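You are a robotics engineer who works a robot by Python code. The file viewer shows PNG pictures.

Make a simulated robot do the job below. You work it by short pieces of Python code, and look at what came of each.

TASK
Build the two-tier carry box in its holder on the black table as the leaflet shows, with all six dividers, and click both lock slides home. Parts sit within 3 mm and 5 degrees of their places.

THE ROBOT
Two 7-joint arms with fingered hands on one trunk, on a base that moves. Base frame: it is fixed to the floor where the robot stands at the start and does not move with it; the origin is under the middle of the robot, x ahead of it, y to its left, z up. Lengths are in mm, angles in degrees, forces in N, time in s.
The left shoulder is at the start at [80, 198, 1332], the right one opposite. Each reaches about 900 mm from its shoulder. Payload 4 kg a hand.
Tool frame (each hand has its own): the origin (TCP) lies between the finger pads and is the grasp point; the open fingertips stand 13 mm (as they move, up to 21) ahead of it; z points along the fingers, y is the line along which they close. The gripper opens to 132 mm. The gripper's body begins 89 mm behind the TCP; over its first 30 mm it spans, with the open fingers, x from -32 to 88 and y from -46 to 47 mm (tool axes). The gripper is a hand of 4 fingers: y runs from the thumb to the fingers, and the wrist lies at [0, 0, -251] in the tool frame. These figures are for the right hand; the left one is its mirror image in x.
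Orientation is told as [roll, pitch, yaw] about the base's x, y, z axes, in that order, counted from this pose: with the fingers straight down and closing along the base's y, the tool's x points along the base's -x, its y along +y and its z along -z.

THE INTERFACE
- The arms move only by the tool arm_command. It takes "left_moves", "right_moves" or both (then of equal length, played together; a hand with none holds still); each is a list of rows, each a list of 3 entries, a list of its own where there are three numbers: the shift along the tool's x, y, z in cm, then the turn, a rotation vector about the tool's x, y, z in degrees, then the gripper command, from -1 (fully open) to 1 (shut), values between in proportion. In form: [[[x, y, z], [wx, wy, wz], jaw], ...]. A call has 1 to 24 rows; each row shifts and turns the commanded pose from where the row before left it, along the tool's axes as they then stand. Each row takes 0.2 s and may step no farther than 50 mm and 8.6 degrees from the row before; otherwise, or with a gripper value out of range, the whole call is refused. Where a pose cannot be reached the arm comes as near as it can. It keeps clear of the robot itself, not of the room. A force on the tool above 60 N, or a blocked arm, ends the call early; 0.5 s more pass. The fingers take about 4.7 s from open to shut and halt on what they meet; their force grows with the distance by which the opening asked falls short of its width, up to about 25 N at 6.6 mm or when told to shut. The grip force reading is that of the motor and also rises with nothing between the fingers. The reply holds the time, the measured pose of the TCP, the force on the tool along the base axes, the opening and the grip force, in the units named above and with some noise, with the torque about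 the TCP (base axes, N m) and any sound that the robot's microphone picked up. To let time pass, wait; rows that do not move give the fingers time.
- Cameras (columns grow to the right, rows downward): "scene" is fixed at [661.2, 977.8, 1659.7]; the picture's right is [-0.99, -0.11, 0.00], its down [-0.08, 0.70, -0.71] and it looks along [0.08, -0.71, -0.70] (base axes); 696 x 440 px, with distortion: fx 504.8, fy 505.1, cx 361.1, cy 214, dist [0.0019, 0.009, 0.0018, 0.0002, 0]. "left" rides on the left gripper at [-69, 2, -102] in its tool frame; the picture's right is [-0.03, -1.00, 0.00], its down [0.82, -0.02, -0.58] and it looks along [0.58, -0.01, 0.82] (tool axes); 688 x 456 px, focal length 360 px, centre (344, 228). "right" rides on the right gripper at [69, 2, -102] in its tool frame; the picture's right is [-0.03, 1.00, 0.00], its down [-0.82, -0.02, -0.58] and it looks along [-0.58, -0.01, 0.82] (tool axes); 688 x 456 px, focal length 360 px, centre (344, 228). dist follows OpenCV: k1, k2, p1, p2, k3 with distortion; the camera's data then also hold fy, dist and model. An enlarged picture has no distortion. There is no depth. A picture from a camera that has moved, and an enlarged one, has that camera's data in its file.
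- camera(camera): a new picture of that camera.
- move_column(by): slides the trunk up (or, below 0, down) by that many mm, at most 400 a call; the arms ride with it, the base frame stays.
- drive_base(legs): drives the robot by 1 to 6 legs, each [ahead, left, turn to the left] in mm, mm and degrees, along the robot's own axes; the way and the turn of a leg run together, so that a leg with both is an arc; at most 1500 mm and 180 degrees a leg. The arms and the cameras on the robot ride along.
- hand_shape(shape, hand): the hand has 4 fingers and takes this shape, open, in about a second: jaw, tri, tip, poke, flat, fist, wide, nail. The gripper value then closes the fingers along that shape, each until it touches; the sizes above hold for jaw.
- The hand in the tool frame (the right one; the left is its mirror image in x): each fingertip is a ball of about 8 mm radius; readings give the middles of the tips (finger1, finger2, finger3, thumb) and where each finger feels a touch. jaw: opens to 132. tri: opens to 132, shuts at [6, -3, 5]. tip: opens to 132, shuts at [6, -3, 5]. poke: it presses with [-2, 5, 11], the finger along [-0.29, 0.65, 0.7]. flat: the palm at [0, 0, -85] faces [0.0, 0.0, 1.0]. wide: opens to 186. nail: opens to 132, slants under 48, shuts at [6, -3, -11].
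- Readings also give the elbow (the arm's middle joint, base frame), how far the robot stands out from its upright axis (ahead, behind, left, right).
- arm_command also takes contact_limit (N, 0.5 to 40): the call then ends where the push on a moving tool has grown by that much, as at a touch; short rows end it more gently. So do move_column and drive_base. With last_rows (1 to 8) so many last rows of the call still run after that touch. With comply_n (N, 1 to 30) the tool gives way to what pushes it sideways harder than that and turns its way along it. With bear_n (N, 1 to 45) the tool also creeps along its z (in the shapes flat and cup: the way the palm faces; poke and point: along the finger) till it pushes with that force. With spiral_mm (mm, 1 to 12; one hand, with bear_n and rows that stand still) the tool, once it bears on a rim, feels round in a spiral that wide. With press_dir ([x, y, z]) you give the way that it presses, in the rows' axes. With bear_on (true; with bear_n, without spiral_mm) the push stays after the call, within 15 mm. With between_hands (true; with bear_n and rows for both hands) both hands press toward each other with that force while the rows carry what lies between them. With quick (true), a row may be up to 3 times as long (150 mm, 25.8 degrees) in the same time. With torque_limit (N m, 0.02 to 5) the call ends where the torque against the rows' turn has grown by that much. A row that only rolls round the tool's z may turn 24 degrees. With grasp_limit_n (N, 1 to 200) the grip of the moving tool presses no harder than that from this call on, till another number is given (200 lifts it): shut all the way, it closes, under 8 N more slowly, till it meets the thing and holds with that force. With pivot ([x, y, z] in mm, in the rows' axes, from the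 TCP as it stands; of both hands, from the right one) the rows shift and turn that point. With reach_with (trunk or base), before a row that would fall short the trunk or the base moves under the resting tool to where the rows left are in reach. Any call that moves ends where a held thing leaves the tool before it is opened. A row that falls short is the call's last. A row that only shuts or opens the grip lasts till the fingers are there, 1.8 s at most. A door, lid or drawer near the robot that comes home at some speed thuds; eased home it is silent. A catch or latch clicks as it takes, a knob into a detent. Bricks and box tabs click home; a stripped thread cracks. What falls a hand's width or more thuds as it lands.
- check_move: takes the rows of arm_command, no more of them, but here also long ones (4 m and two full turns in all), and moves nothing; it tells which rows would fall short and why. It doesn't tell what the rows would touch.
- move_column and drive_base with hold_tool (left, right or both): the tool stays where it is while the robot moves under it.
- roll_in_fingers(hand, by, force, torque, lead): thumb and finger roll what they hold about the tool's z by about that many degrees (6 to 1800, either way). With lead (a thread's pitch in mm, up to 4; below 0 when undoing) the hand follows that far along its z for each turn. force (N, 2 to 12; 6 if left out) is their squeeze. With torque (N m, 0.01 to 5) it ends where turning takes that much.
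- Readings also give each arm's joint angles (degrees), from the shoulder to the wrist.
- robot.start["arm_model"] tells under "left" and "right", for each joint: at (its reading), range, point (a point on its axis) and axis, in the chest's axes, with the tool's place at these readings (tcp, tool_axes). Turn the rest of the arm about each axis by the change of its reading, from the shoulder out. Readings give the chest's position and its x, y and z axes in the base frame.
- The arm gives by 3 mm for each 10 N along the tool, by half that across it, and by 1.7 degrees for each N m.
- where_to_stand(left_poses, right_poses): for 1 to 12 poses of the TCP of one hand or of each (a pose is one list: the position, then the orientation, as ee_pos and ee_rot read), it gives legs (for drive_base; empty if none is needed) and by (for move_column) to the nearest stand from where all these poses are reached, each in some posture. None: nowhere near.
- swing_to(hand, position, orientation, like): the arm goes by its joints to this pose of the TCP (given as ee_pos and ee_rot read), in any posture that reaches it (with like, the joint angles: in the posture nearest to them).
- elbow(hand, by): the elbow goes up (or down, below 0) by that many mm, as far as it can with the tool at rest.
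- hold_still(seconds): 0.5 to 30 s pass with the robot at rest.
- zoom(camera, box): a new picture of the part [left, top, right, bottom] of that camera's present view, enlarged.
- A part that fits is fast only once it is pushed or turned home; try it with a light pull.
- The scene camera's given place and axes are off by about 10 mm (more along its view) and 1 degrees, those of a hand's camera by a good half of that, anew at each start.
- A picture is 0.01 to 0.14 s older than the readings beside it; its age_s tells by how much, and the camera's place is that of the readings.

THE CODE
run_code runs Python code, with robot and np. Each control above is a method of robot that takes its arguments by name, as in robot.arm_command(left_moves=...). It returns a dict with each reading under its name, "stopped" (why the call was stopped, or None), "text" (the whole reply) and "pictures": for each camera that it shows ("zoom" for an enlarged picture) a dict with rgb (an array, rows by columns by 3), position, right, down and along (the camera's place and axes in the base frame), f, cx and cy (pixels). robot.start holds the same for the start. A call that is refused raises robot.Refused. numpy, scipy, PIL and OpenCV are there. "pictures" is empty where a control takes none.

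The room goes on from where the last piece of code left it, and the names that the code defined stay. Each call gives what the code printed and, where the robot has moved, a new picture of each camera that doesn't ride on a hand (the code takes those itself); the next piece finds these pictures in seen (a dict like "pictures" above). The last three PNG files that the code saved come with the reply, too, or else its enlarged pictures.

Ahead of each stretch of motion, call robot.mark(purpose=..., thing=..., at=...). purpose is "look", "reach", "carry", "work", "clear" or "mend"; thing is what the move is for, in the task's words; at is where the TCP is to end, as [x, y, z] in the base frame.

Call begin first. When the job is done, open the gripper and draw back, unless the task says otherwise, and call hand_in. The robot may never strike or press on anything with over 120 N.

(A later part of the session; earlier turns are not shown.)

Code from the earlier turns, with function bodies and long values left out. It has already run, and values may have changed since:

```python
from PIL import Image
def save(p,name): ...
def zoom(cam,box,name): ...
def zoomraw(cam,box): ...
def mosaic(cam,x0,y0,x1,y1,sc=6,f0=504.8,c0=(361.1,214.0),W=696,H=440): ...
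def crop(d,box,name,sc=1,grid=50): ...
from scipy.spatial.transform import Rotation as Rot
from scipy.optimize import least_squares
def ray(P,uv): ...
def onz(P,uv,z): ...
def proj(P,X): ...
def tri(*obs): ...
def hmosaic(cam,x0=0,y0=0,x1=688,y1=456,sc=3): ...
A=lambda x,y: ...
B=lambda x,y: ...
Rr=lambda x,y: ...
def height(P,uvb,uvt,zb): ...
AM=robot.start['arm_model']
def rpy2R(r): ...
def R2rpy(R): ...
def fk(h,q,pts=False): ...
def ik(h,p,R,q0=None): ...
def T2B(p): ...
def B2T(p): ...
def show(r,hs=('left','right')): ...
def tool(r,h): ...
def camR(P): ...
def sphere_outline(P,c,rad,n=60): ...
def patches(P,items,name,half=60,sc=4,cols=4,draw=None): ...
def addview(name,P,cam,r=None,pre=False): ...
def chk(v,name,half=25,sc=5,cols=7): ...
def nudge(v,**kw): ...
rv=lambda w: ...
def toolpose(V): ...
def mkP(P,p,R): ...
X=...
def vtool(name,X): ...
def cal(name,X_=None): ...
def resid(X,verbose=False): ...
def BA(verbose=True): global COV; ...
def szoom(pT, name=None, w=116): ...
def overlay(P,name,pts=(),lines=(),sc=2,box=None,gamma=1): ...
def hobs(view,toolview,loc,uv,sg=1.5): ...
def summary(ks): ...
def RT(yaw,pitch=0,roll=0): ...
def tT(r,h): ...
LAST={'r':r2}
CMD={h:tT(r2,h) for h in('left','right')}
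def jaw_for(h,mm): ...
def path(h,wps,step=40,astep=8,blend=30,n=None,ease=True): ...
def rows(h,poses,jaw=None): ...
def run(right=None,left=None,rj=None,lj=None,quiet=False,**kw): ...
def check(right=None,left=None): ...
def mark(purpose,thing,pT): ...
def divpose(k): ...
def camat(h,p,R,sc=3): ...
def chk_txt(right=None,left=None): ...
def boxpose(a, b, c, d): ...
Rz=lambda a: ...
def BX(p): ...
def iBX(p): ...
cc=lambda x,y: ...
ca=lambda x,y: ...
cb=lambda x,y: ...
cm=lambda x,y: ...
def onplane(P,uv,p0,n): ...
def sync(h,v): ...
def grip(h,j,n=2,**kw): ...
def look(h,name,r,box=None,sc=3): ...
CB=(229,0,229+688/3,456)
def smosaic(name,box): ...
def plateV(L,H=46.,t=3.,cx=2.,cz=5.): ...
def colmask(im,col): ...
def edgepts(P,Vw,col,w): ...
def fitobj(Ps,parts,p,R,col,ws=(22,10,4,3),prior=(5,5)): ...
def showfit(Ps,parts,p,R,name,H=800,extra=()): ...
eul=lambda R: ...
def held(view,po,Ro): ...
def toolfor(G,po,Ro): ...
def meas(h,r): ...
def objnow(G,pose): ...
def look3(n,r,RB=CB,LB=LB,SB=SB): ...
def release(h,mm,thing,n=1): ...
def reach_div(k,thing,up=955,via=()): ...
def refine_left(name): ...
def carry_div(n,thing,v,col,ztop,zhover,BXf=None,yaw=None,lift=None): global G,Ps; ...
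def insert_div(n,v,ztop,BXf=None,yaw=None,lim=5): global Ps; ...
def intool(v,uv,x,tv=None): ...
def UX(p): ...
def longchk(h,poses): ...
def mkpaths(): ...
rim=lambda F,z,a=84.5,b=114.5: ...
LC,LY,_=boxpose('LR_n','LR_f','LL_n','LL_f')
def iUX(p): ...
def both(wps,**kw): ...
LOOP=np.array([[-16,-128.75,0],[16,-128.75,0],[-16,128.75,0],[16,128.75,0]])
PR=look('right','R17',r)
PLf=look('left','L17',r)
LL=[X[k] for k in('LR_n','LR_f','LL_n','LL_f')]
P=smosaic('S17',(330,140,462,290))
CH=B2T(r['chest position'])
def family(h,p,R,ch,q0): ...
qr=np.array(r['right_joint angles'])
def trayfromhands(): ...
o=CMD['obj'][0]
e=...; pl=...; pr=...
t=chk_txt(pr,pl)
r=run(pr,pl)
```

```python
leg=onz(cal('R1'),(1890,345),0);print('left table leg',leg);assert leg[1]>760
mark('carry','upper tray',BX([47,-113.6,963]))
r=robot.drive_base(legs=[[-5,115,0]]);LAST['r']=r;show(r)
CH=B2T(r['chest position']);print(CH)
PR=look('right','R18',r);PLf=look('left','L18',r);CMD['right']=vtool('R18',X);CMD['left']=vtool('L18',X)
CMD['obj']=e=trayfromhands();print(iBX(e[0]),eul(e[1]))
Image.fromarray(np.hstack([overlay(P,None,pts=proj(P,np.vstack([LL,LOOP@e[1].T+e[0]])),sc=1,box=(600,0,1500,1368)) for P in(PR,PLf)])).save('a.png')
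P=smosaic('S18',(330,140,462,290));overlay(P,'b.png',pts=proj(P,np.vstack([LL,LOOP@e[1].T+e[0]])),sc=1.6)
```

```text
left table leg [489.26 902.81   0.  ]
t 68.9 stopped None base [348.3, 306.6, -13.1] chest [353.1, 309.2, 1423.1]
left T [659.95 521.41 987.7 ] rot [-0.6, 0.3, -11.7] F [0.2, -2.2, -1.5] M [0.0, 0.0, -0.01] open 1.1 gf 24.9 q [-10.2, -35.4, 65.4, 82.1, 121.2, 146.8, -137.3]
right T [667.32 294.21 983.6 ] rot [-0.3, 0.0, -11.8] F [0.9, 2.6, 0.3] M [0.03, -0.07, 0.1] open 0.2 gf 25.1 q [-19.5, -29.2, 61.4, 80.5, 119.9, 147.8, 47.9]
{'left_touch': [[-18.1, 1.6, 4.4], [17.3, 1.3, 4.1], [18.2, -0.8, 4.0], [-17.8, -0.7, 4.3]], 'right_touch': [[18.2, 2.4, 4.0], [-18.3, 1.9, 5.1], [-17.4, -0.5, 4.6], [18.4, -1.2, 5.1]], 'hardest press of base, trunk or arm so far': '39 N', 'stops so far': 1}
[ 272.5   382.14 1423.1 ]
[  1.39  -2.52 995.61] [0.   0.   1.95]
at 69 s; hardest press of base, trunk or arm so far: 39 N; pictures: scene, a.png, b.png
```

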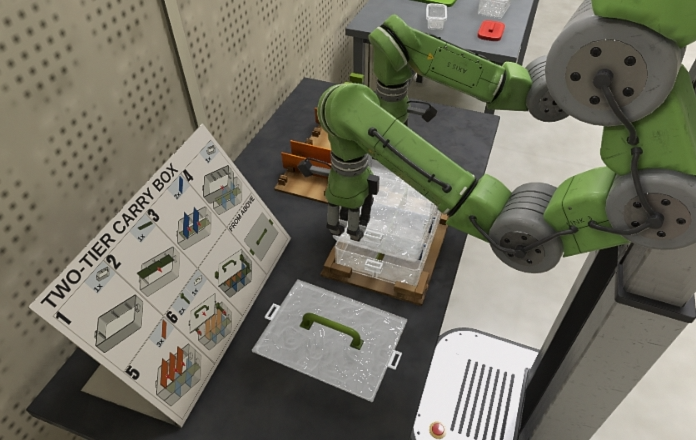

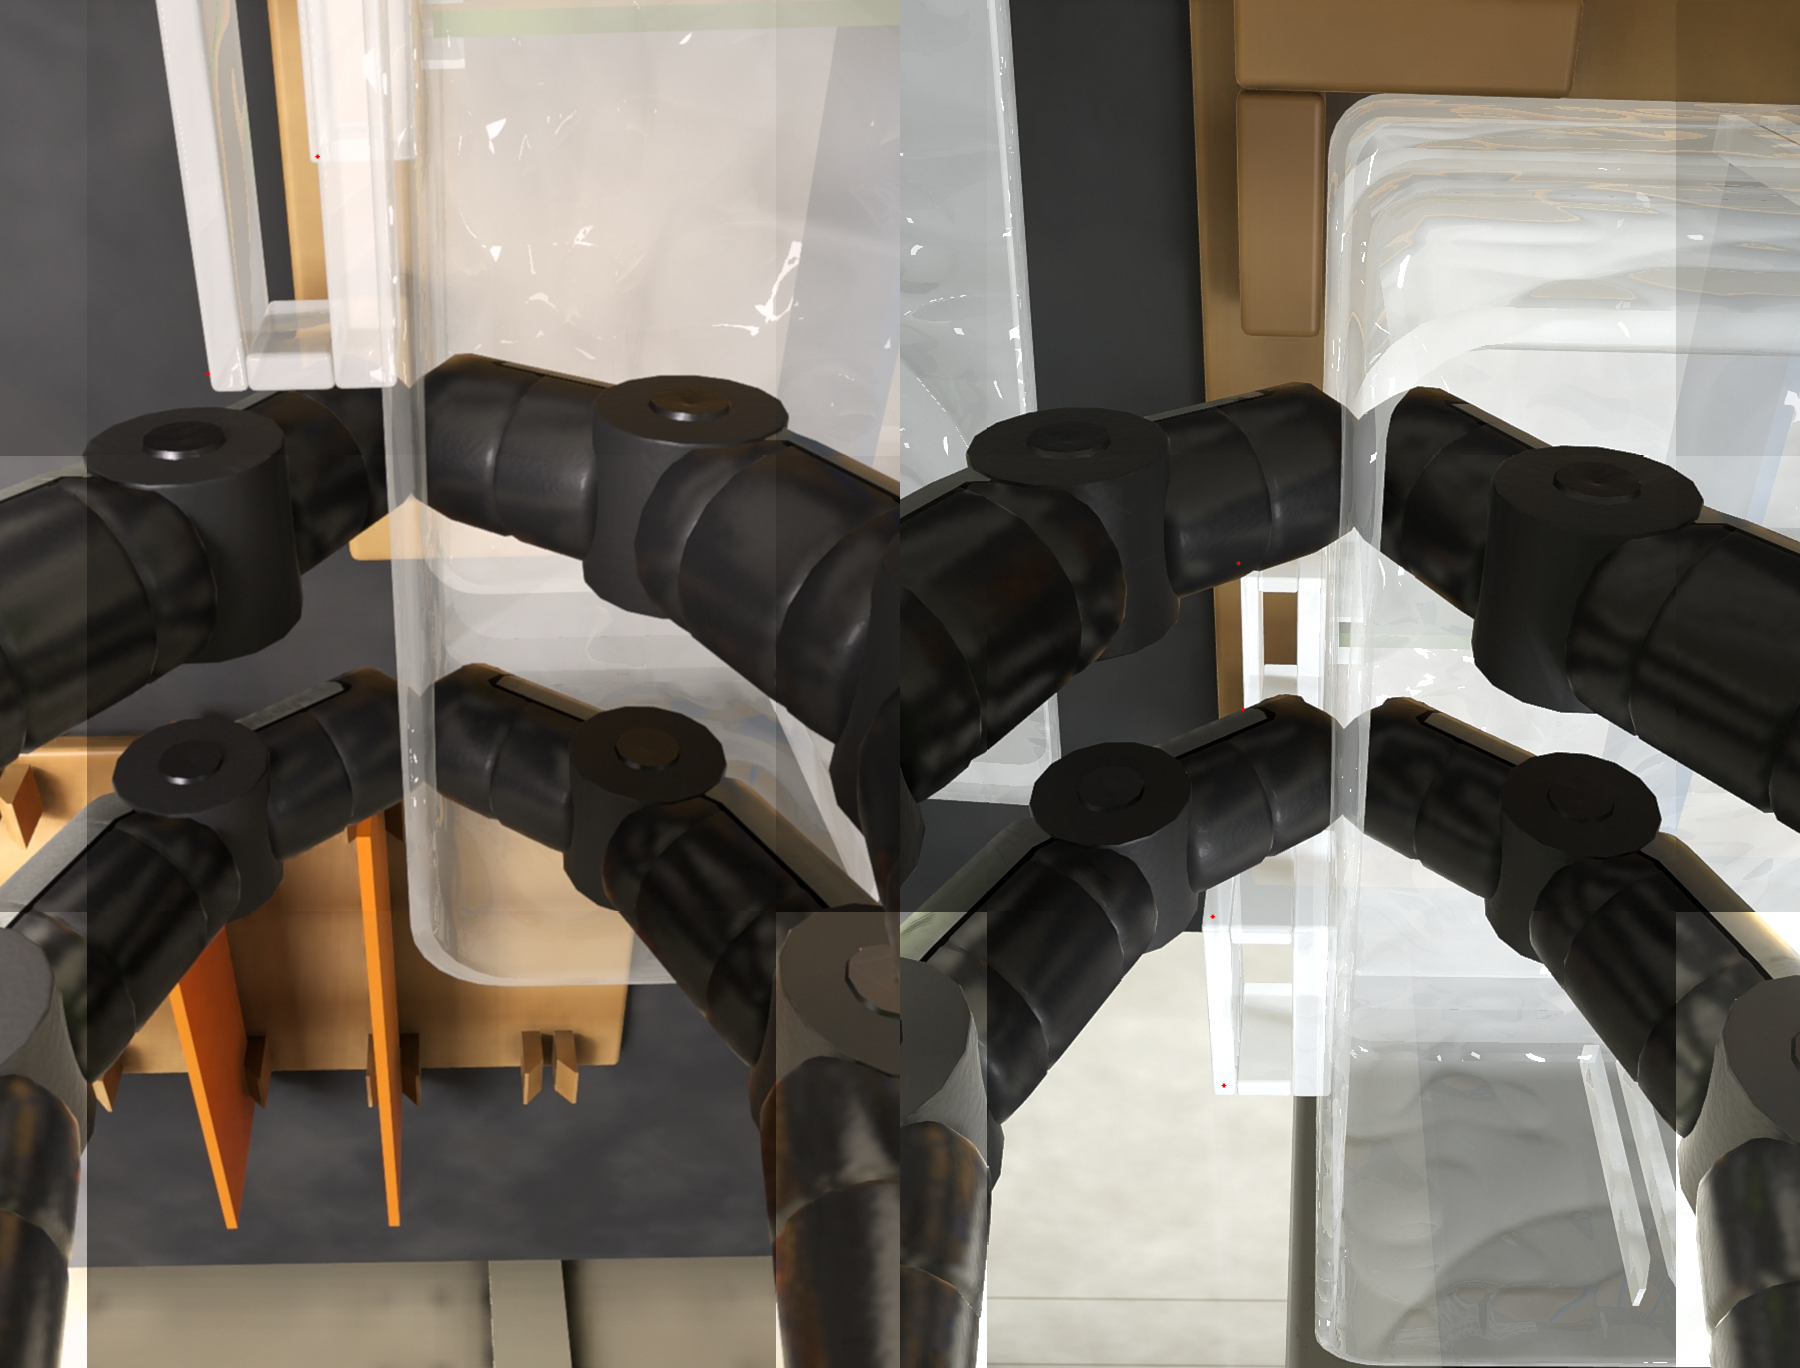

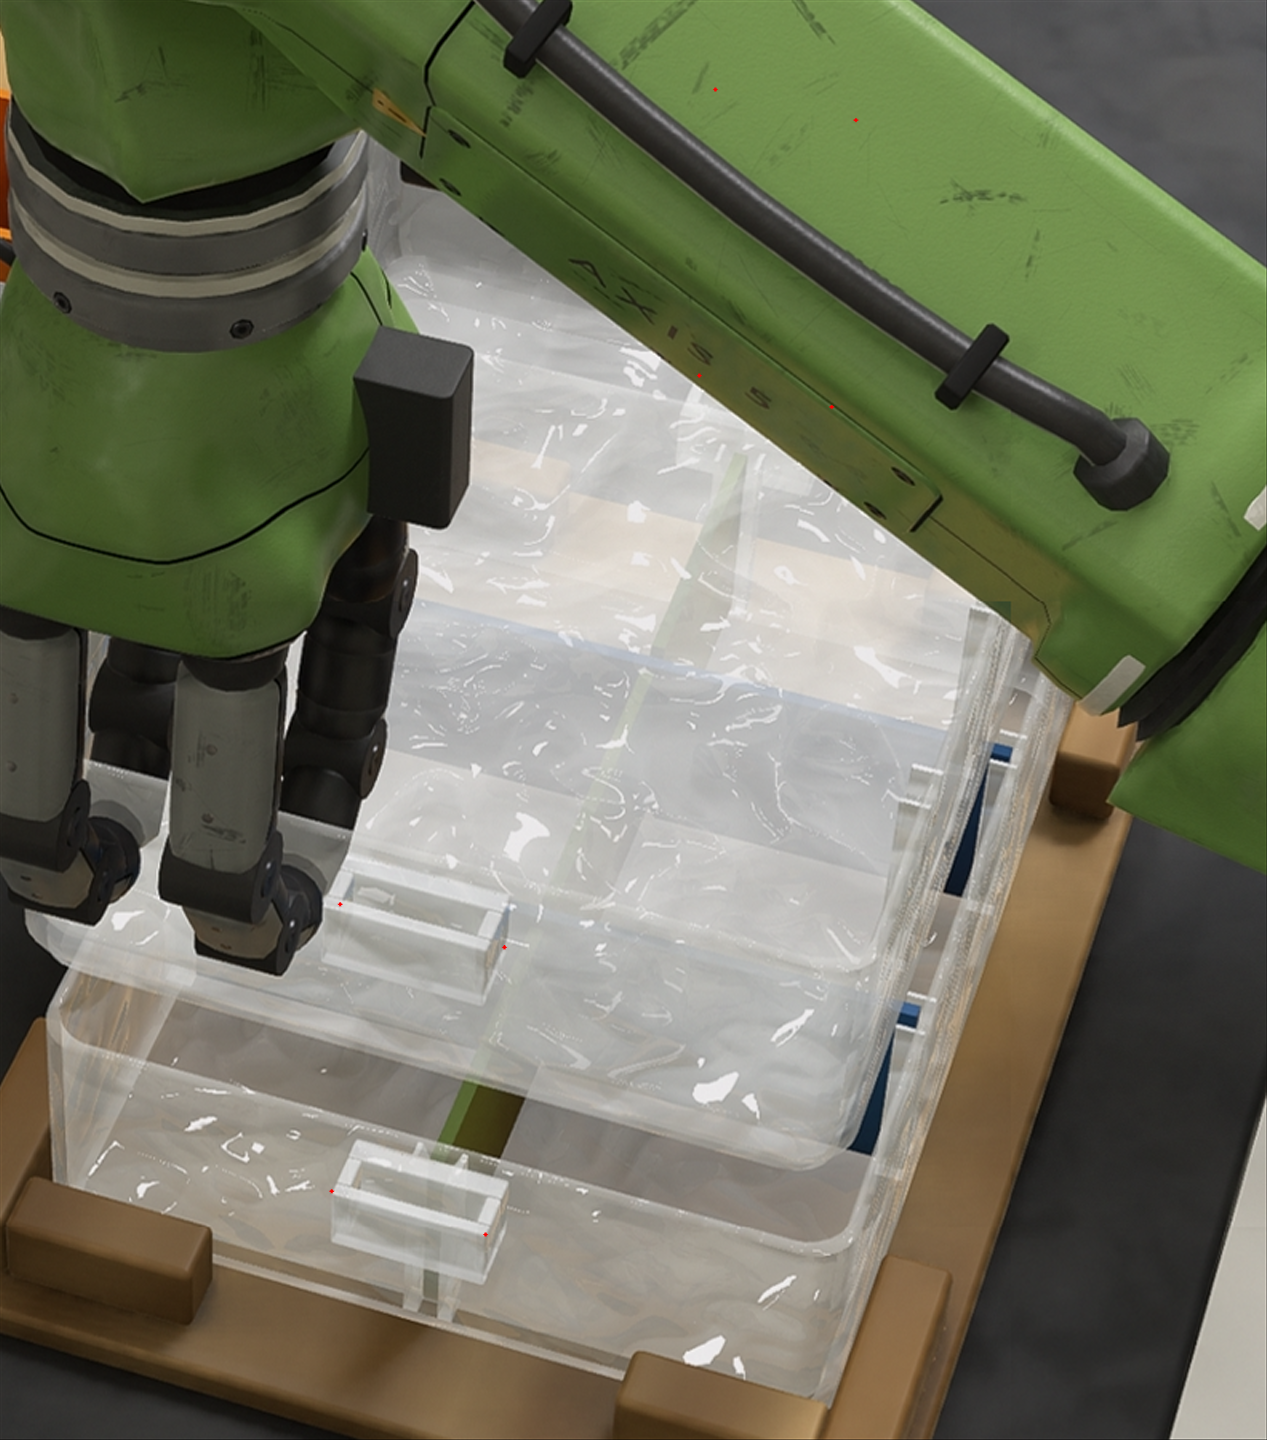

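```python
def jointfit(objobs,fixobs,p,R,views,sp=(1.,.15),prior=(5,3),lines=()):
    # objobs: (view, local pt, uv); fixobs: (view, world pt, uv); lines: (view, a, b, uv, is_local)
    def un(x):
        Xx=dict(X)
        for i,v in enumerate(views): Xx['v_'+v]=x[6+6*i:12+6*i]
        return p+x[:3],rv(x[3:6])@R,Xx
    def f(x):
        q,Q,Xx=un(x);C={v:cal(v,Xx) for v in set(o[0] for o in list(objobs)+list(fixobs)+list(lines))}
        o=[proj(C[v],q+Q@np.array(l,float))-uv for v,l,uv in objobs]+[proj(C[v],w)-uv for v,w,uv in fixobs]
        for v,a,b,uv,loc in lines:
            ab=np.array([a,b],float);ab=proj(C[v],ab@Q.T+q if loc else ab);d=ab[1]-ab[0];d/=np.linalg.norm(d);e=np.array(uv)-ab[0];o.append([d[0]*e[1]-d[1]*e[0]])
        return np.concatenate(o+[x[:3]/prior[0],x[3:6]/prior[1]]+[x[6+6*i:12+6*i]/np.repeat(sp,3) for i in range(len(views))])
    s=least_squares(f,np.zeros(6+6*len(views)),loss='soft_l1',f_scale=2);q,Q,Xx=un(s.x)
    n=2*(len(objobs)+len(fixobs))+len(lines)
    print('res',s.fun[:n].round(1));print('view corr',s.x[6:].reshape(-1,6),'sd',np.sqrt(np.diag(np.linalg.inv(s.jac.T@s.jac)))[:6])
    return q,Q,Xx
s16=lambda x,y:np.array([x,y])/1.6
oo=[('R18',LOOP[1],(813,390.5)),('L18',LOOP[2],(915,1095)),('L18',(-82.7,60.7,-4.3),(1338,1305)),('S18',LOOP[3],s16(329,901)),('S18',LOOP[2],s16(492,944)),('S18',(-82.7,60.7,-4.3),s16(928,805)),('S18',(-82.7,51.3,-4.3),s16(942,773))]
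fo=[('R18',X['LR_f'],(912,162)),('R18',X['o1_f'],(994,1226)),('R18',X['o2_f'],(831,1228)),('L18',BX([-13,125.4,913.9]),(964,664)),('L18',BX([13,125.4,913.9]),(959,591))]
Image.fromarray(np.hstack([patches(cal(v),[(i,uv)],None,20,4,1) for i,(v,_,uv) in enumerate(oo+fo)])).save('a.png')
q,Q,Xx=jointfit(oo,fo,*CMD['obj'],['R18','L18'],lines=[('R18',(84.6,-100,4),(84.6,-60,4),(1180,985),1),('L18',(-84.6,100,4),(-84.6,80,4),(1090,1364),1)])
print(iBX(q),eul(Rz(LY).T@Q))
```

```text
res [ 0.1 -0.1  0.   0.4 -0.1 -0.4 -1.3 -0.2 -0.7  1.2  1.7 -0.8  0.5 -1.6 -0.2 -0.1 -0.3 -0.1  0.6  0.4 -1.7 41.9  1.7 -4.1  0.   0.5]
view corr [[-0.88  0.91  0.05 -0.03 -0.08  0.12]
 [ 0.51  0.35 -1.79  0.08 -0.14 -0.07]] sd [0.16 0.19 0.34 0.15 0.18 0.07]
[  2.86  -1.39 995.71] [ 0.37 -0.8   0.19]
at 69 s; hardest press of base, trunk or arm so far: 39 N; pictures: a.png
```

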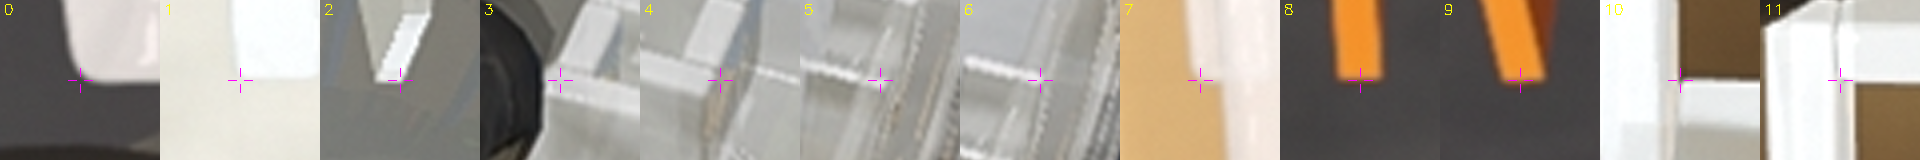

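```python
fo[3]=('L18',BX([-13,125.4,898]),(964,664));oo[3]=('S18',LOOP[3],s16(329,901)+[-3,-1]);oo[2]=('L18',(-82.7,60.7,-4.3),(1335,1305.5));oo[0]=('R18',LOOP[1],(811.5,391));oo[5]=('S18',(-82.7,60.7,-4.3),s16(928,805)+[1,0])
q,Q,Xx=jointfit(oo,fo,*CMD['obj'],['R18','L18'],lines=[('R18',(84.6,-100,4),(84.6,-60,4),(1180,985),1),('L18',(-84.6,100,4),(-84.6,80,4),(1090,1364),1)])
print(iBX(q),eul(Rz(LY).T@Q))
CMD['obj']=(q,Q)
pr,pl,e=both([(BX([0,0,984]),Rz(LY))],n=3)
r=run(pr,pl);CMD['obj']=e
PR=look('right','R19',r,CB);PLf=look('left','L19',r,CB)
Image.fromarray(np.hstack([overlay(P,None,sc=1) for P in(PR,PLf)])).save('a.png')
P=smosaic('S19',(325,205,433,275));overlay(P,'b.png',pts=proj(P,np.vstack([LL,np.vstack([LOOP,[(-82.7,60.7,-4.3),(-82.7,51.3,-4.3)]])@e[1].T+e[0]])),sc=2.5)
```

```text
res [-0.1 -0.2 -0.2  0.5  0.2 -0.3  1.   0.4 -1.5  1.  -0.1 -0.6 -0.3 -1.3  0.1  0.1 -0.3 -0.2  0.6  0.4  0.3 -1.1 -0.1  0.5 -0.   0.3]
view corr [[-0.91  0.79  0.01  0.03 -0.1   0.13]
 [ 1.3   0.18 -1.67  0.04 -0.3   0.06]] sd [0.15 0.18 0.33 0.15 0.18 0.08]
[  3.04  -1.66 995.47] [ 0.35 -0.88  0.12]
right err [ 0.19 -2.12  0.46] [ 0.21  0.07 -0.09]
left err [ 1.17 -2.96 -1.07] [0.39 0.   0.09]
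t 70.0 stopped None base [348.3, 306.2, -13.1] chest [352.9, 305.2, 1421.5]
right T [664.33 293.81 973.3 ] rot [-0.4, 0.9, -11.9] F [-0.3, 0.6, -0.6] M [0.01, -0.03, 0.15] open 0.2 gf 25.4 q [-19.9, -28.5, 59.5, 80.3, 120.6, 146.9, 49.2]
left T [658.12 520.46 974.4 ] rot [-0.5, 1.1, -11.8] F [1.0, -1.2, 0.1] M [0.03, 0.0, -0.04] open 1.1 gf 24.7 q [-9.9, -34.6, 63.0, 82.2, 123.0, 145.0, -136.3]
{'left_touch': [[-18.2, 1.9, 3.8], [17.9, 1.5, 3.6], [18.7, -1.4, 3.9], [-17.7, -1.0, 4.4]], 'right_touch': [[18.3, 1.6, 3.9], [-17.6, 1.9, 3.9], [-17.9, -0.8, 3.6], [17.7, -0.4, 4.7]], "left joints allow a turn about the tool's z of": [50.0, -320.0], "right joints allow a turn about the tool's z of": [130.0, -230.0], 'hardest press of base, trunk or arm so far': '39 N', 'stops so far': 1}
at 70 s; hardest press of base, trunk or arm so far: 39 N; pictures: scene, a.png, b.png
```

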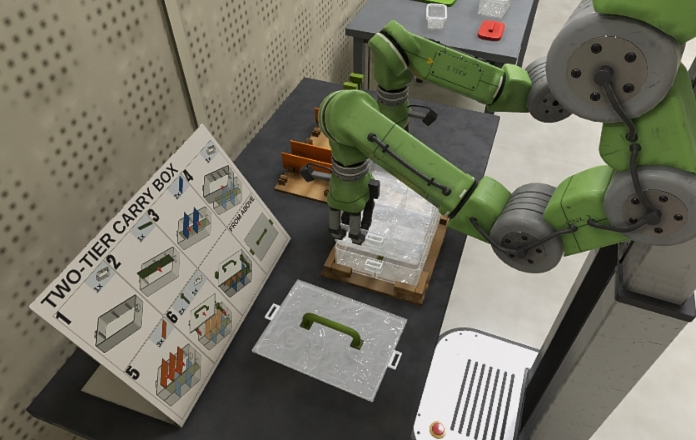

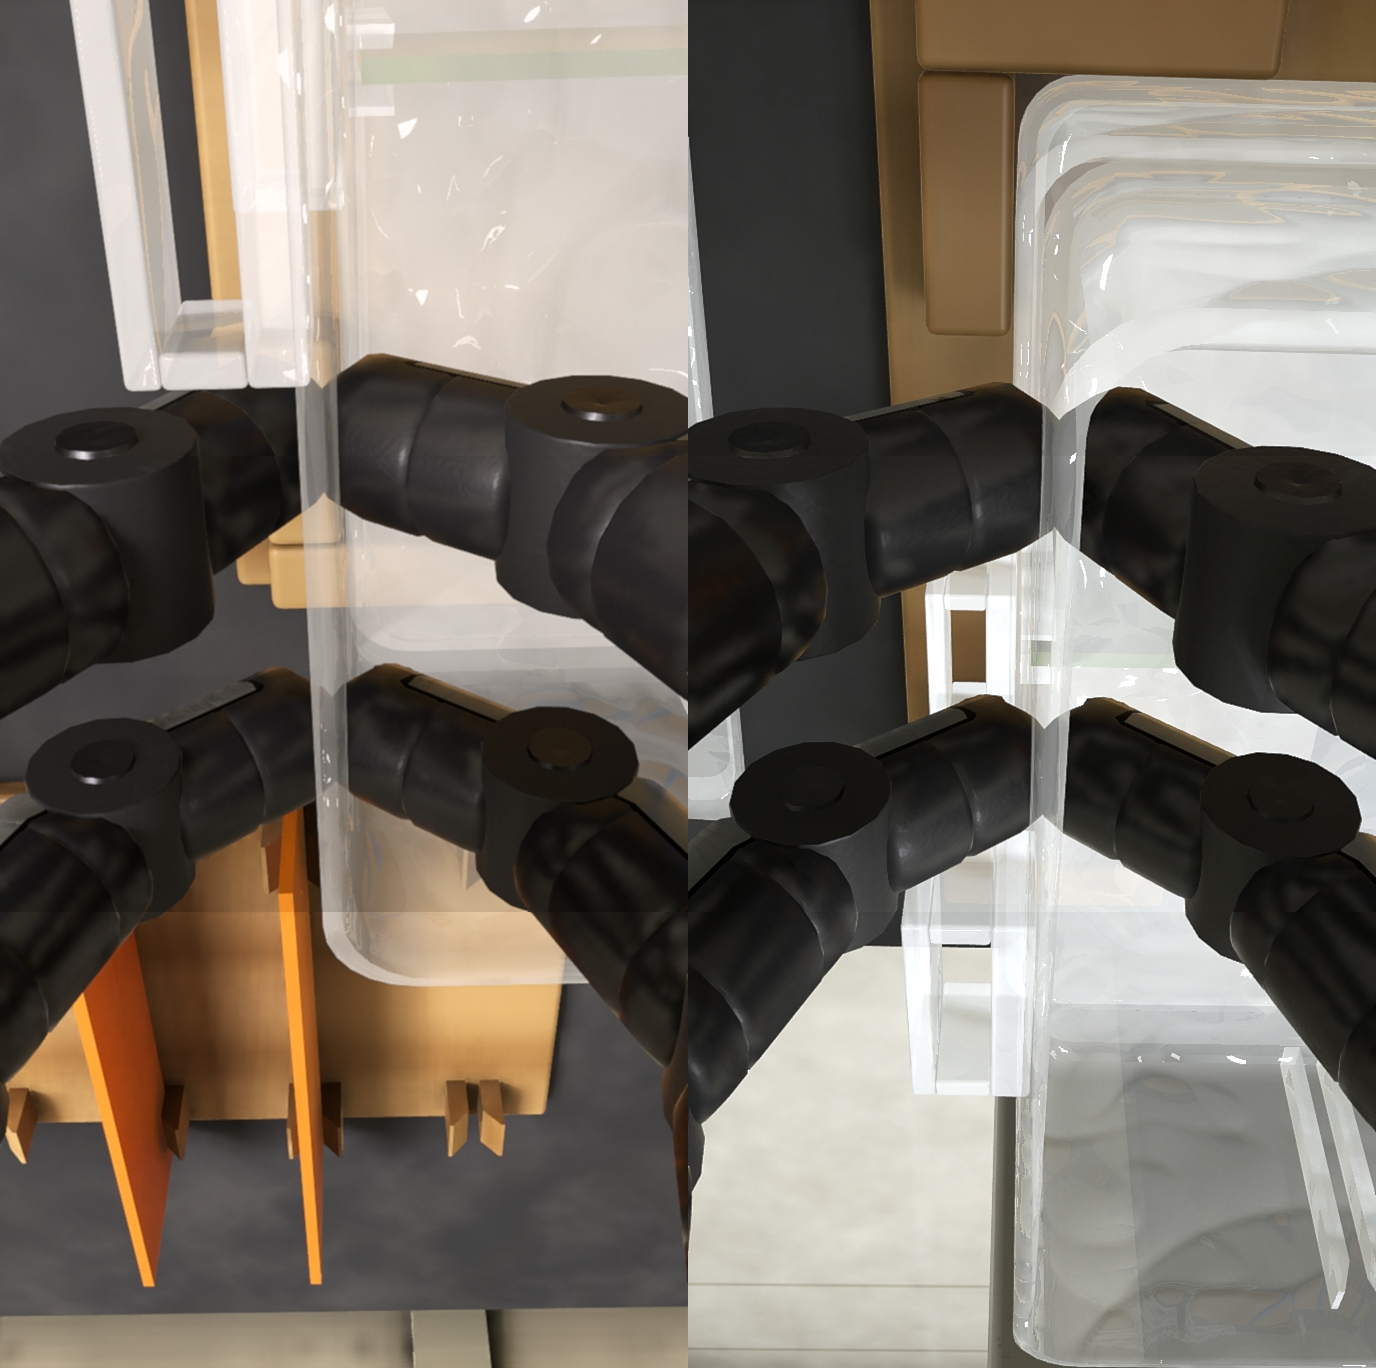

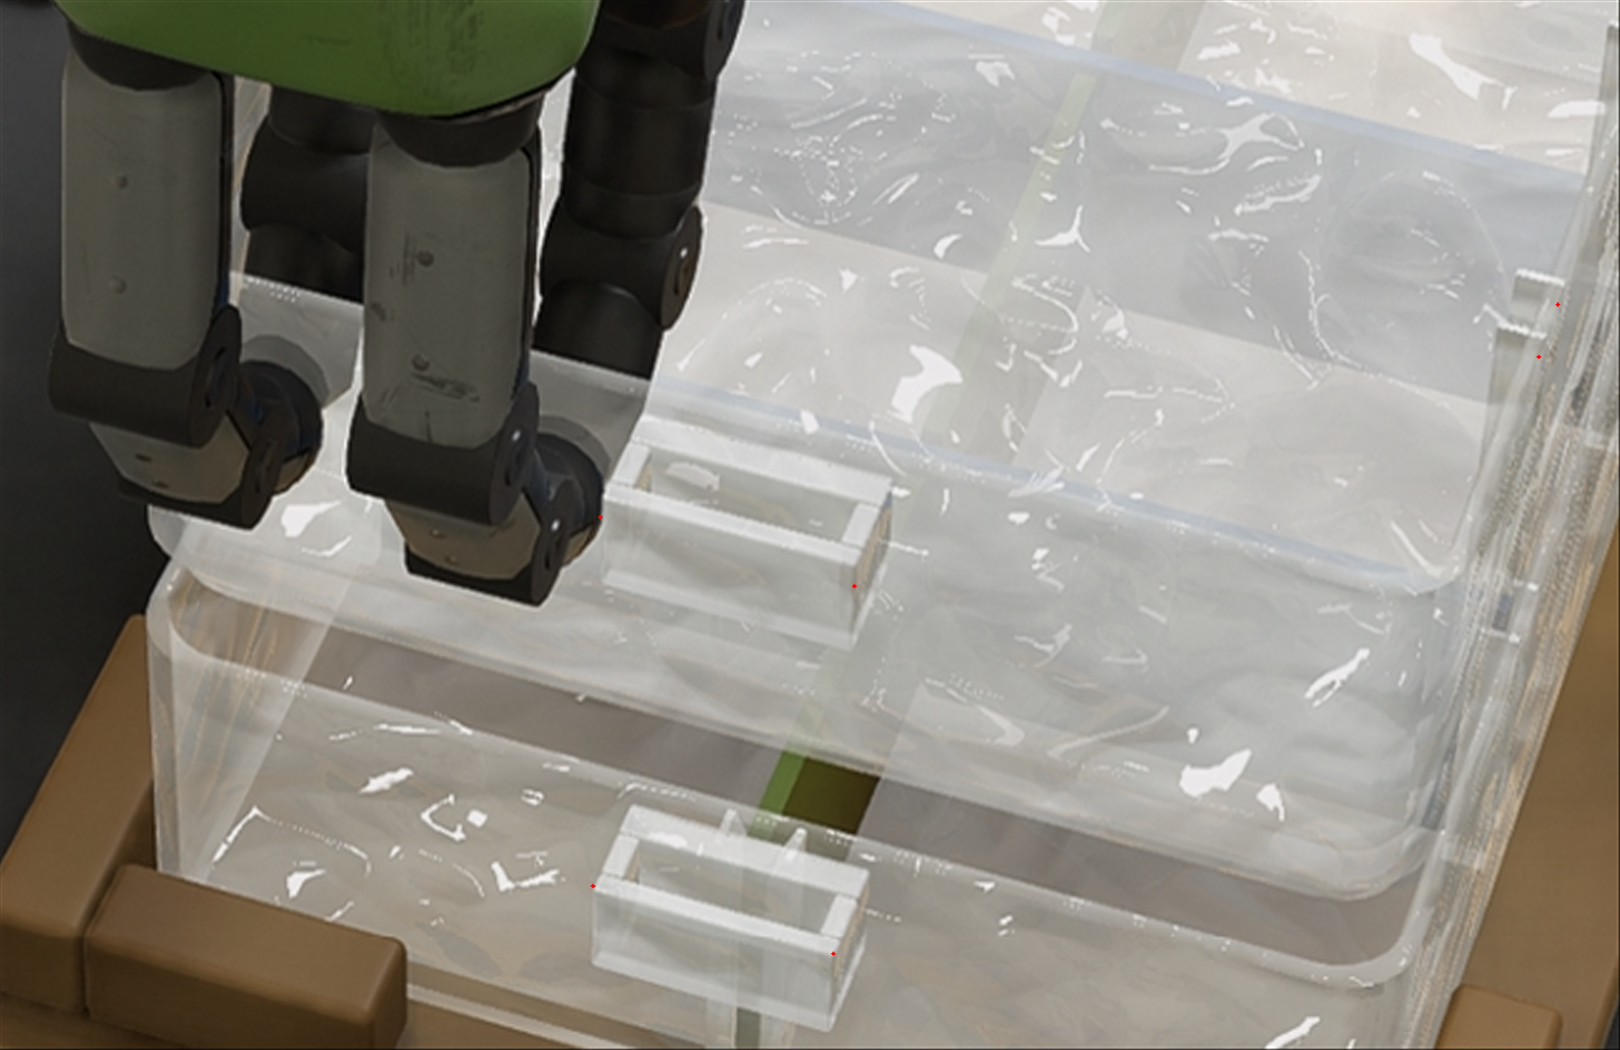

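```python
s25=lambda x,y:np.array([x,y])/2.5
oo=[('R19',LOOP[1],(125,391)),('L19',LOOP[2],(915-688,1095)),('L19',(-82.7,60.7,-4.3),(1336-688,1307)),('S19',LOOP[3],s25(607,497)),('S19',LOOP[2],s25(857,565)),('S19',(-82.7,60.7,-4.3),s25(1546,337)),('S19',(-82.7,51.3,-4.3),s25(1564,285))]
fo=[('R19',X['LR_f'],(233,211)),('R19',X['o1_f'],(316,1283)),('R19',X['o2_f'],(149,1286)),('L19',BX([-13,125.4,898]),(953-688,682)),('L19',BX([13,125.4,913.9]),(944-688,608))]
q,Q,Xx=jointfit(oo,fo,*CMD['obj'],['R19','L19'],lines=[('R19',(84.6,-100,4),(84.6,-60,4),(493,985),1),('L19',(-84.6,100,4),(-84.6,80,4),(403,1364),1)])
print(iBX(q),eul(Rz(LY).T@Q))
assert np.abs(iBX(q)[:2]).max()<5
CMD['right']=vtool('R19',X);CMD['left']=vtool('L19',X);CMD['obj']=(q,Q)
d0=q-trayfromhands()[0]
pr,pl,e=both([(BX([0,0,983]),Rz(LY)),(BX([0,0,971]),None)],step=1.5,blend=1,ease=False)
r=run(pr,pl,contact_limit=4)
CMD['right']=meas('right',r);CMD['left']=meas('left',r);e=(trayfromhands()[0]+d0,Rz(LY));CMD['obj']=e;print(iBX(e[0]))
P=smosaic('S20',(325,205,433,275));overlay(P,'b.png',pts=proj(P,np.vstack([LL,BX(np.vstack([LOOP,[(-82.7,60.7,-4.3),(-82.7,51.3,-4.3)]])+[0,0,974])])),sc=2.5)
```

```text
res [-0.3  0.  -0.6  0.1  0.1 -0.  -0.  -0.1  1.4  0.3 -0.9 -0.2 -0.5 -0.3  0.4 -0.   0.   0.3  0.1 -0.1 -0.  -2.   0.8  1.3  0.1  0.1]
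view corr [[-0.51  0.18  0.25  0.1  -0.08  0.06]
 [ 0.59 -0.57 -1.24 -0.12 -0.14 -0.03]] sd [0.14 0.17 0.32 0.14 0.17 0.07]
[  0.11  -3.04 984.69] [-0.18 -0.01 -0.03]
right err [ 0.31 -0.08  3.06] [-0.15  0.   -0.06]
left err [ 0.74 -0.61  1.2 ] [-0.15  0.08  0.04]
t 72.8 stopped stopped in row 11 (right hand): the force on the tool changed by as much as was asked; the commanded pose now lies on the row's line, as far along as the tool got base [348.3, 306.2, -13.1] chest [353.1, 305.4, 1421.4]
right T [664.12 296.43 962.5 ] rot [-0.4, 0.9, -11.9] F [0.1, 1.3, -0.2] M [-0.02, -0.08, 0.13] open 0.2 gf 24.8 q [-20.4, -27.1, 56.2, 81.0, 122.6, 144.4, 51.6]
left T [658.35 523.39 963.1 ] rot [-0.5, 1.1, -11.8] F [-0.1, -1.2, -0.7] M [0.0, -0.01, -0.01] open 1.7 gf 25.0 q [-9.3, -33.8, 60.6, 82.6, 124.8, 142.7, -135.1]
{'left_touch': [[-18.3, 2.0, 3.4], [18.3, 2.4, 3.9], [17.6, -1.3, 4.1], [-17.9, -0.9, 3.7]], 'right_touch': [[17.8, 2.5, 4.4], [-17.9, 2.1, 3.6], [-17.8, -0.6, 3.7], [17.5, -1.4, 4.3]], "left joints allow a turn about the tool's z of": [50.0, -320.0], "right joints allow a turn about the tool's z of": [130.0, -240.0], 'hardest press of base, trunk or arm so far': '39 N', 'stops so far': 1, 'stopped in row 11 (right hand)': "the force on the tool changed by as much as was asked; the commanded pose now lies on the row's line, as far along as the tool got"}
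[  0.73  -0.29 973.06]
at 73 s; hardest press of base, trunk or arm so far: 39 N; pictures: scene, b.png
```

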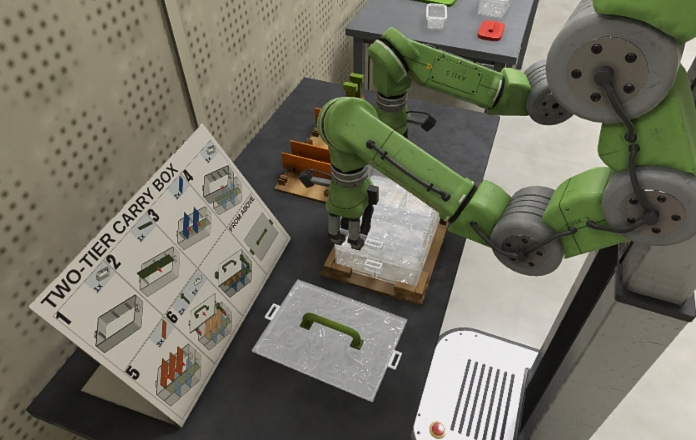

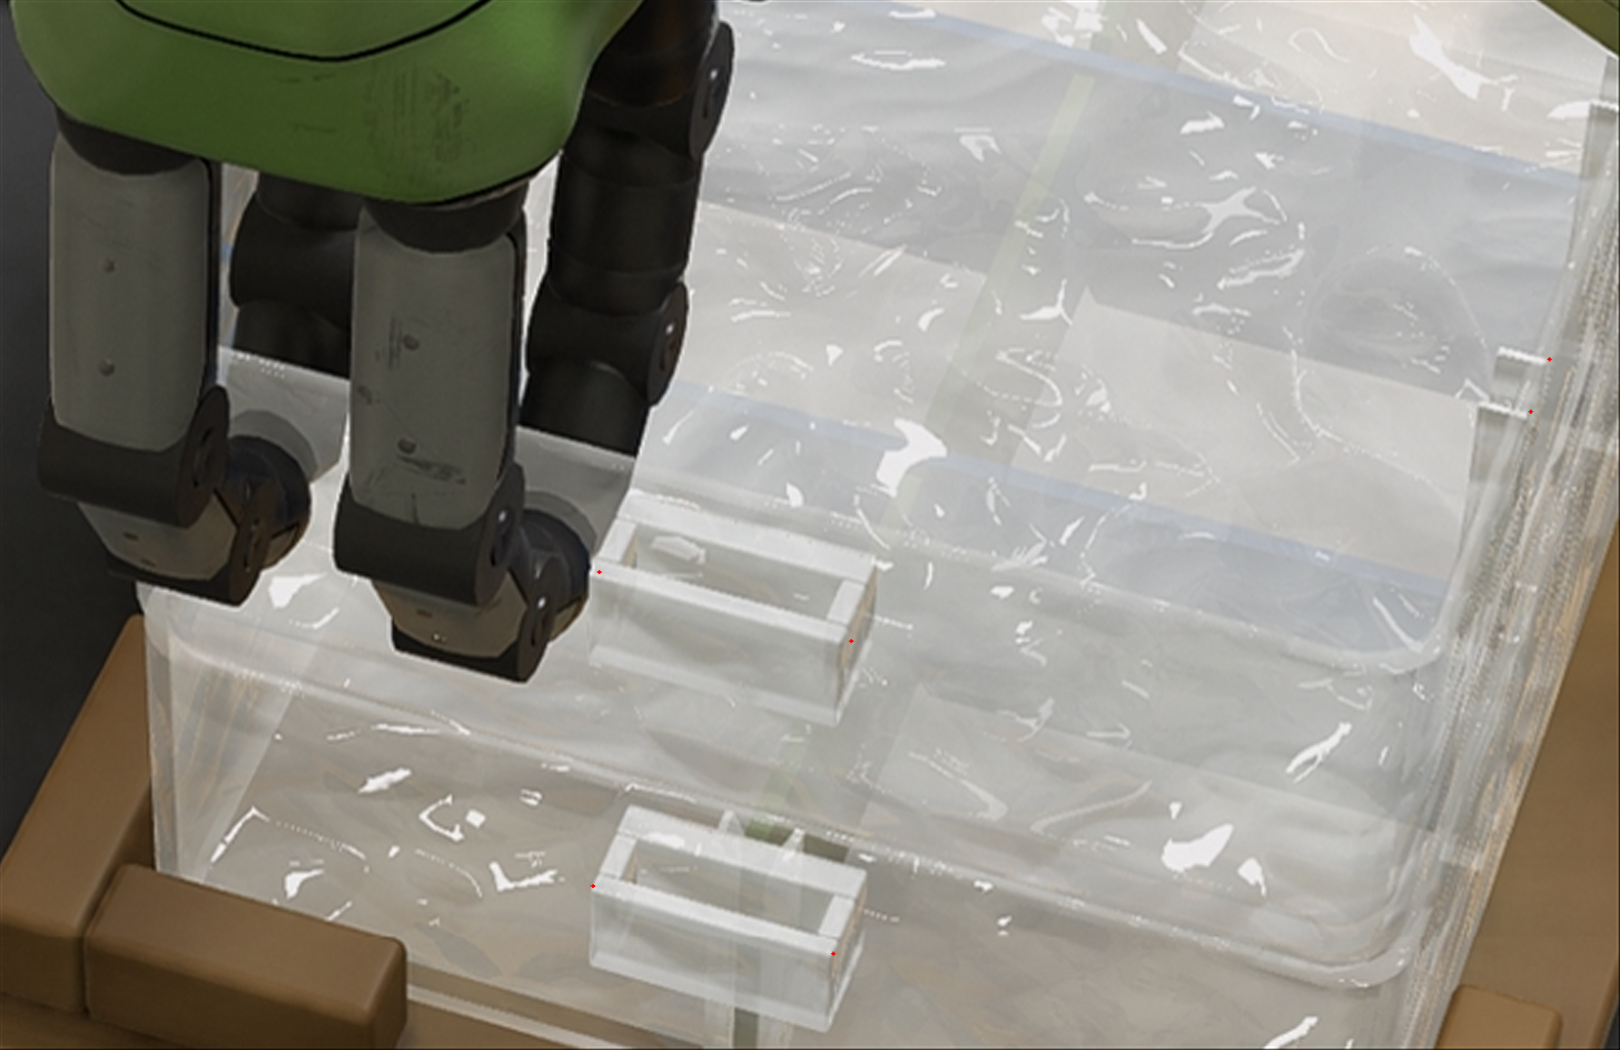

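```python
pr,pl,e=both([(CMD['obj'][0]+[-.7,0,-.5],None),(CMD['obj'][0]+[-.7,0,-2.6],None)],n=3,blend=.1,ease=False)
mark('work','upper tray',pr[-1][0])
r=run(pr,pl,contact_limit=9)
CMD['right']=meas('right',r);CMD['left']=meas('left',r);e=(trayfromhands()[0]+d0,Rz(LY));CMD['obj']=e;print(iBX(e[0]))
P=smosaic('S21',(325,205,433,275));overlay(P,'b.png',pts=proj(P,np.vstack([LL,BX(np.vstack([LOOP,[(-82.7,60.7,-4.3),(-82.7,51.3,-4.3)]])+[0,0,972])])),sc=2.5)
```

```text
right err [ 0.12 -0.08  2.9 ] [ 0.19 -0.31  0.08]
left err [0.01 1.53 2.34] [-0.04 -0.23  0.05]
t 73.7 stopped None base [348.3, 306.2, -13.1] chest [352.3, 306.5, 1421.7]
right T [663.71 296.85 962.1 ] rot [-0.2, 0.6, -11.8] F [-0.6, 1.3, 5.5] M [0.03, -0.03, 0.16] open 0.2 gf 25.1 q [-20.4, -26.9, 55.8, 81.2, 122.9, 144.0, 52.0]
left T [657.93 524.32 963.4 ] rot [-0.5, 0.9, -11.8] F [0.4, -0.9, 5.6] M [0.01, -0.05, -0.02] open 1.8 gf 25.0 q [-9.2, -33.8, 60.2, 82.9, 125.1, 142.2, -134.8]
{'left_touch': [[-17.5, 2.4, 4.0], [18.2, 2.6, 4.9], [18.0, -0.7, 4.3], [-18.4, -1.4, 3.7]], 'right_touch': [[18.4, 1.8, 4.2], [-18.2, 1.5, 3.7], [-17.6, -0.9, 4.2], [18.3, -1.1, 5.3]], "left joints allow a turn about the tool's z of": [50.0, -320.0], "right joints allow a turn about the tool's z of": [130.0, -240.0], 'hardest press of base, trunk or arm so far': '39 N', 'stops so far': 1}
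[  0.13   0.66 973.03]
at 74 s; hardest press of base, trunk or arm so far: 39 N; pictures: scene, b.png
```

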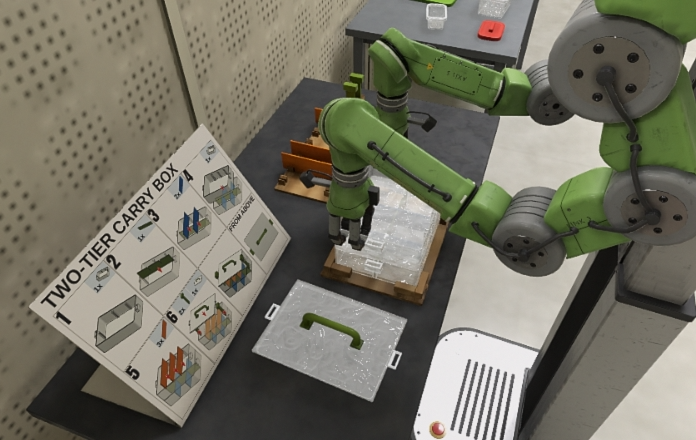

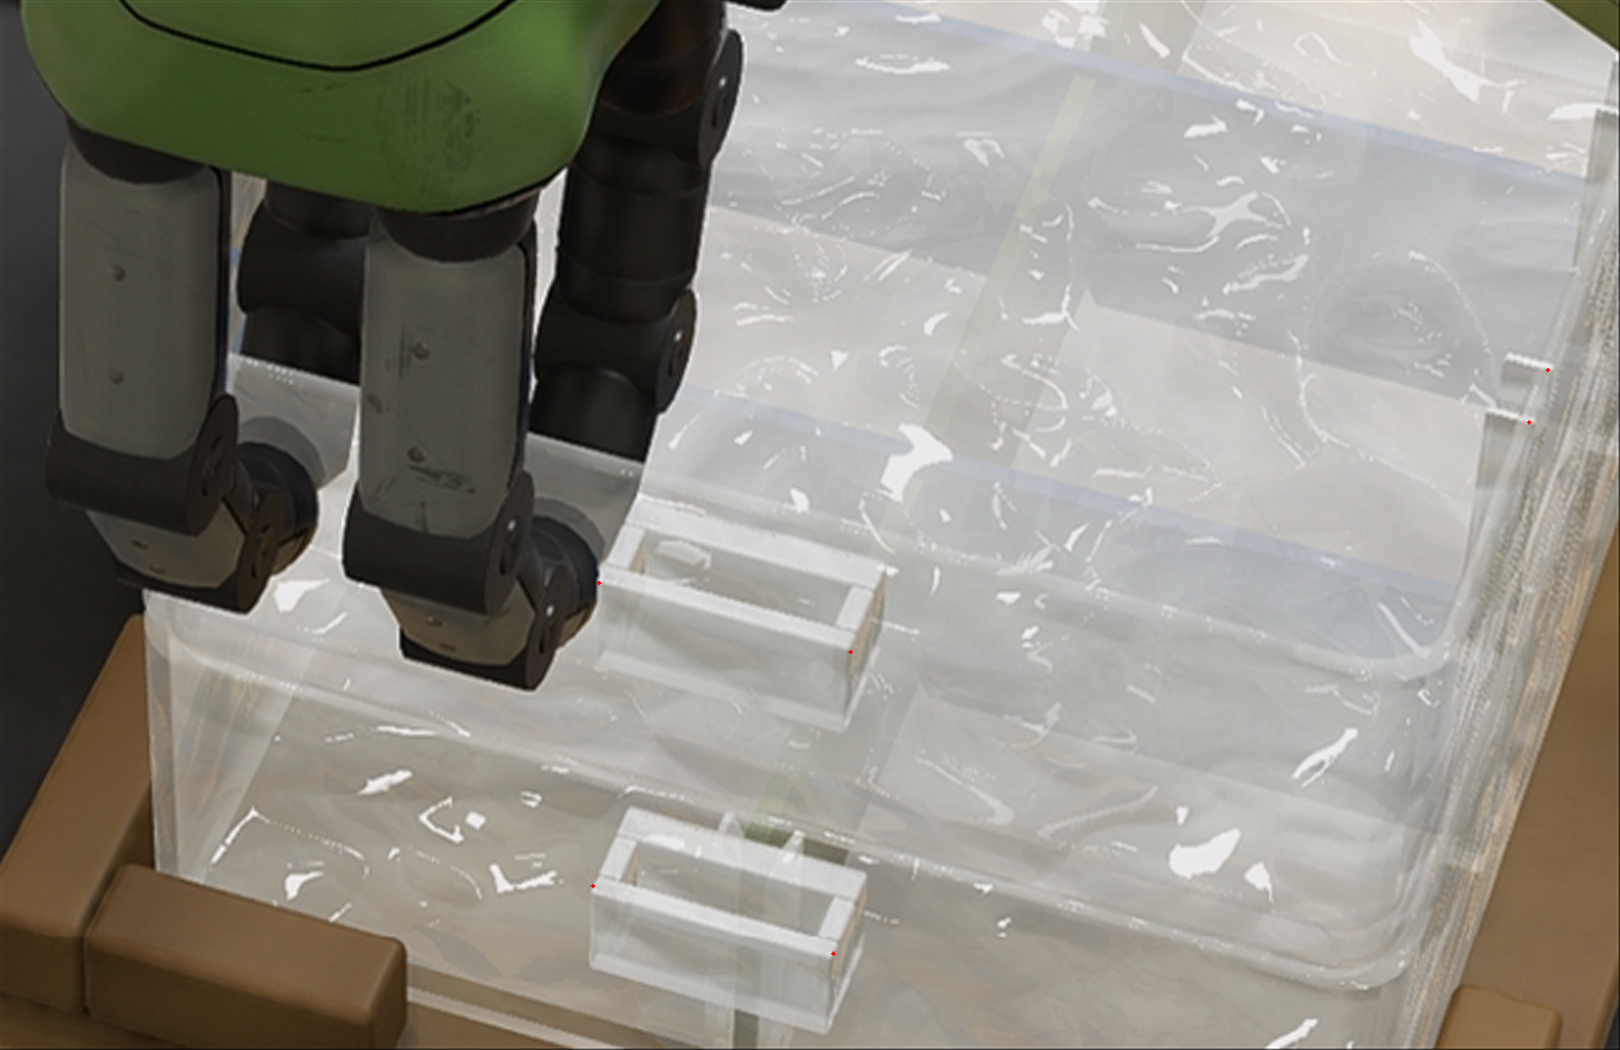

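```python
r21=r;CH=B2T(r['chest position']);SL=CH+[79,197.5,0];SR=CH+[79,-197.5,0];print(SL,SR)
PM=cal('M0');m6=lambda x,y:(x*6,(y-40)*6)
b0,b1=onz(PM,m6(291,238),852),onz(PM,m6(182,427),852);nn=(b1-b0)/np.linalg.norm(b1-b0)
print('leaflet',b0,b1,onplane(PM,m6(203,124),b0,nn),onplane(PM,m6(29,305),b1,nn))
HP=np.array([[618,285,1060],[618,285,915],[612,529,915],[612,529,1060],[531,407,920],[699,407,1040],[531,520,970],[641,670,890]])
def wristpose(ang,rad,z,R): 
    W=np.array([SL[0]+rad*np.cos(np.radians(ang)),SL[1]+rad*np.sin(np.radians(ang)),z]);return W+251*R[:,2],R
def tiltR(yaw,pit,ro): return Rot.from_euler('x',-ro,degrees=True).as_matrix()@Rot.from_euler('y',-pit,degrees=True).as_matrix()@RT(yaw)
for ang,rad,z,yaw,pit,ro in((88,340,1230,104,16,24),(88,340,1215,104,16,28),(86,360,1230,104,12,28)):
    PL,RLp=wristpose(ang,rad,z,tiltR(yaw,pit,ro));C=camat('left',PL,RLp);print(PL,C['position'],proj(C,HP).round().tolist())
    print('shadow',[onz(PM,proj(PM,PL+RLp@t),900).round() for t in ([18,-82,5],[0,-50,-100],[0,-60,-250])])
    p0,Ra=CMD['left']
    pl=path('left',[(p0+[0,0,48],Ra),wristpose(-3,405,1258,RT(8)),wristpose(28,405,1250,tiltR(38,0,5)),wristpose(58,395,1240,tiltR(72,5,15)),(PL,RLp)],blend=90,n=22)
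    print(chk_txt(left=pl))
    for p,R in pl[2::3]+[pl[-1]]: print('  ',p.round(),family('left',p,R,CH,ik('left',p-CH,R,np.array(r['left_joint angles']))[0]))
```

```text
[ 351.34  576.83 1421.7 ] [ 351.34  181.83 1421.7 ]
leaflet [817.46 482.61 852.  ] [797.6  906.54 852.  ] [ 967.77  489.66 1113.24] [ 943.78  913.38 1122.47]
[ 432.39  818.48 1009.58] [ 390.    905.94 1061.62] [[1021.0, 1233.0], [991.0, 967.0], [1163.0, 821.0], [1237.0, 1200.0], [903.0, 922.0], [1255.0, 1152.0], [989.0, 966.0], [1414.0, 599.0]]
shadow [array([532., 774., 900.]), array([462., 790., 900.]), array([417., 802., 900.])]
['left hand would fall short: row 21, 22 (row 21: joint 3, 6 at its end (1 is at the shoulder); short by 6.0 mm and 1.0 degrees; no clear posture reaches the last pose from here; it does with the base -71.0 mm ahead and 71.0 to the left; it does with the tool turned by [0.0, -13.0, 7.0] degrees about the base axes; with reach_with the robot looks for a place from which the rows are in reach)']
   [ 693.  535. 1010.] (-7, -40, -25)
   [ 746.  590. 1006.] (2, -25, -10)
   [ 722.  687. 1002.] (19, -25, -10)
   [ 677.  766. 1000.] (35, -30, -15)
   [608. 820. 999.] (51, -30, -20)
   [ 530.  836. 1003.] (67, -35, -35)
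   [ 446.  821. 1009.] None
   [ 432.  818. 1010.] None
[ 432.39  803.35 1001.97] [ 390.    894.22 1047.77] [[1022.0, 1174.0], [998.0, 911.0], [1182.0, 776.0], [1246.0, 1161.0], [912.0, 867.0], [1260.0, 1105.0], [1001.0, 921.0], [1460.0, 556.0]]
shadow [array([531., 761., 900.]), array([461., 785., 900.]), array([417., 814., 900.])]
['left hand would fall short: row 21, 22 (row 21: joint 3, 6 at its end (1 is at the shoulder); short by 19.0 mm and 5.0 degrees; no clear posture reaches the last pose from here; it does with the base -71.0 mm ahead and 71.0 to the left; it does with the tool turned by [1.0, -13.0, 8.0] degrees about the base axes; with reach_with the robot looks for a place from which the rows are in reach)']
   [ 694.  536. 1010.] (-7, -40, -25)
   [ 746.  592. 1006.] (3, -25, -10)
   [ 721.  690. 1002.] (19, -25, -10)
   [ 674.  769. 1000.] (35, -30, -15)
   [604. 822. 999.] (52, -30, -25)
   [ 526.  830. 1000.] (68, -35, -35)
   [ 446.  807. 1002.] None
   [ 432.  803. 1002.] None
[ 428.64  820.69 1013.22] [ 392.15  912.85 1061.46] [[1045.0, 1172.0], [1033.0, 915.0], [1209.0, 787.0], [1254.0, 1160.0], [948.0, 865.0], [1279.0, 1116.0], [1027.0, 915.0], [1477.0, 582.0]]
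shadow [array([529., 776., 900.]), array([467., 802., 900.]), array([442., 838., 900.])]
['left hand would fall short: row 20, 21, 22 (row 20: joint 3, 6 at its end (1 is at the shoulder); short by 7.0 mm and 1.0 degrees; no clear posture reaches the last pose from here; it does with the base -100.0 mm ahead and 0.0 to the left; it does with the tool turned by [15.0, 1.0, 1.0] degrees about the base axes; with reach_with the robot looks for a place from which the rows are in reach)']
   [ 693.  535. 1010.] (-7, -40, -25)
   [ 746.  591. 1006.] (3, -25, -10)
   [ 722.  687. 1002.] (19, -25, -10)
   [ 676.  767. 1000.] (35, -30, -15)
   [606. 821. 999.] (52, -30, -20)
   [ 527.  837. 1004.] (67, -35, -35)
   [ 443.  823. 1012.] None
   [ 429.  821. 1013.] None
at 74 s; hardest press of base, trunk or arm so far: 39 N; pictures: scene
```

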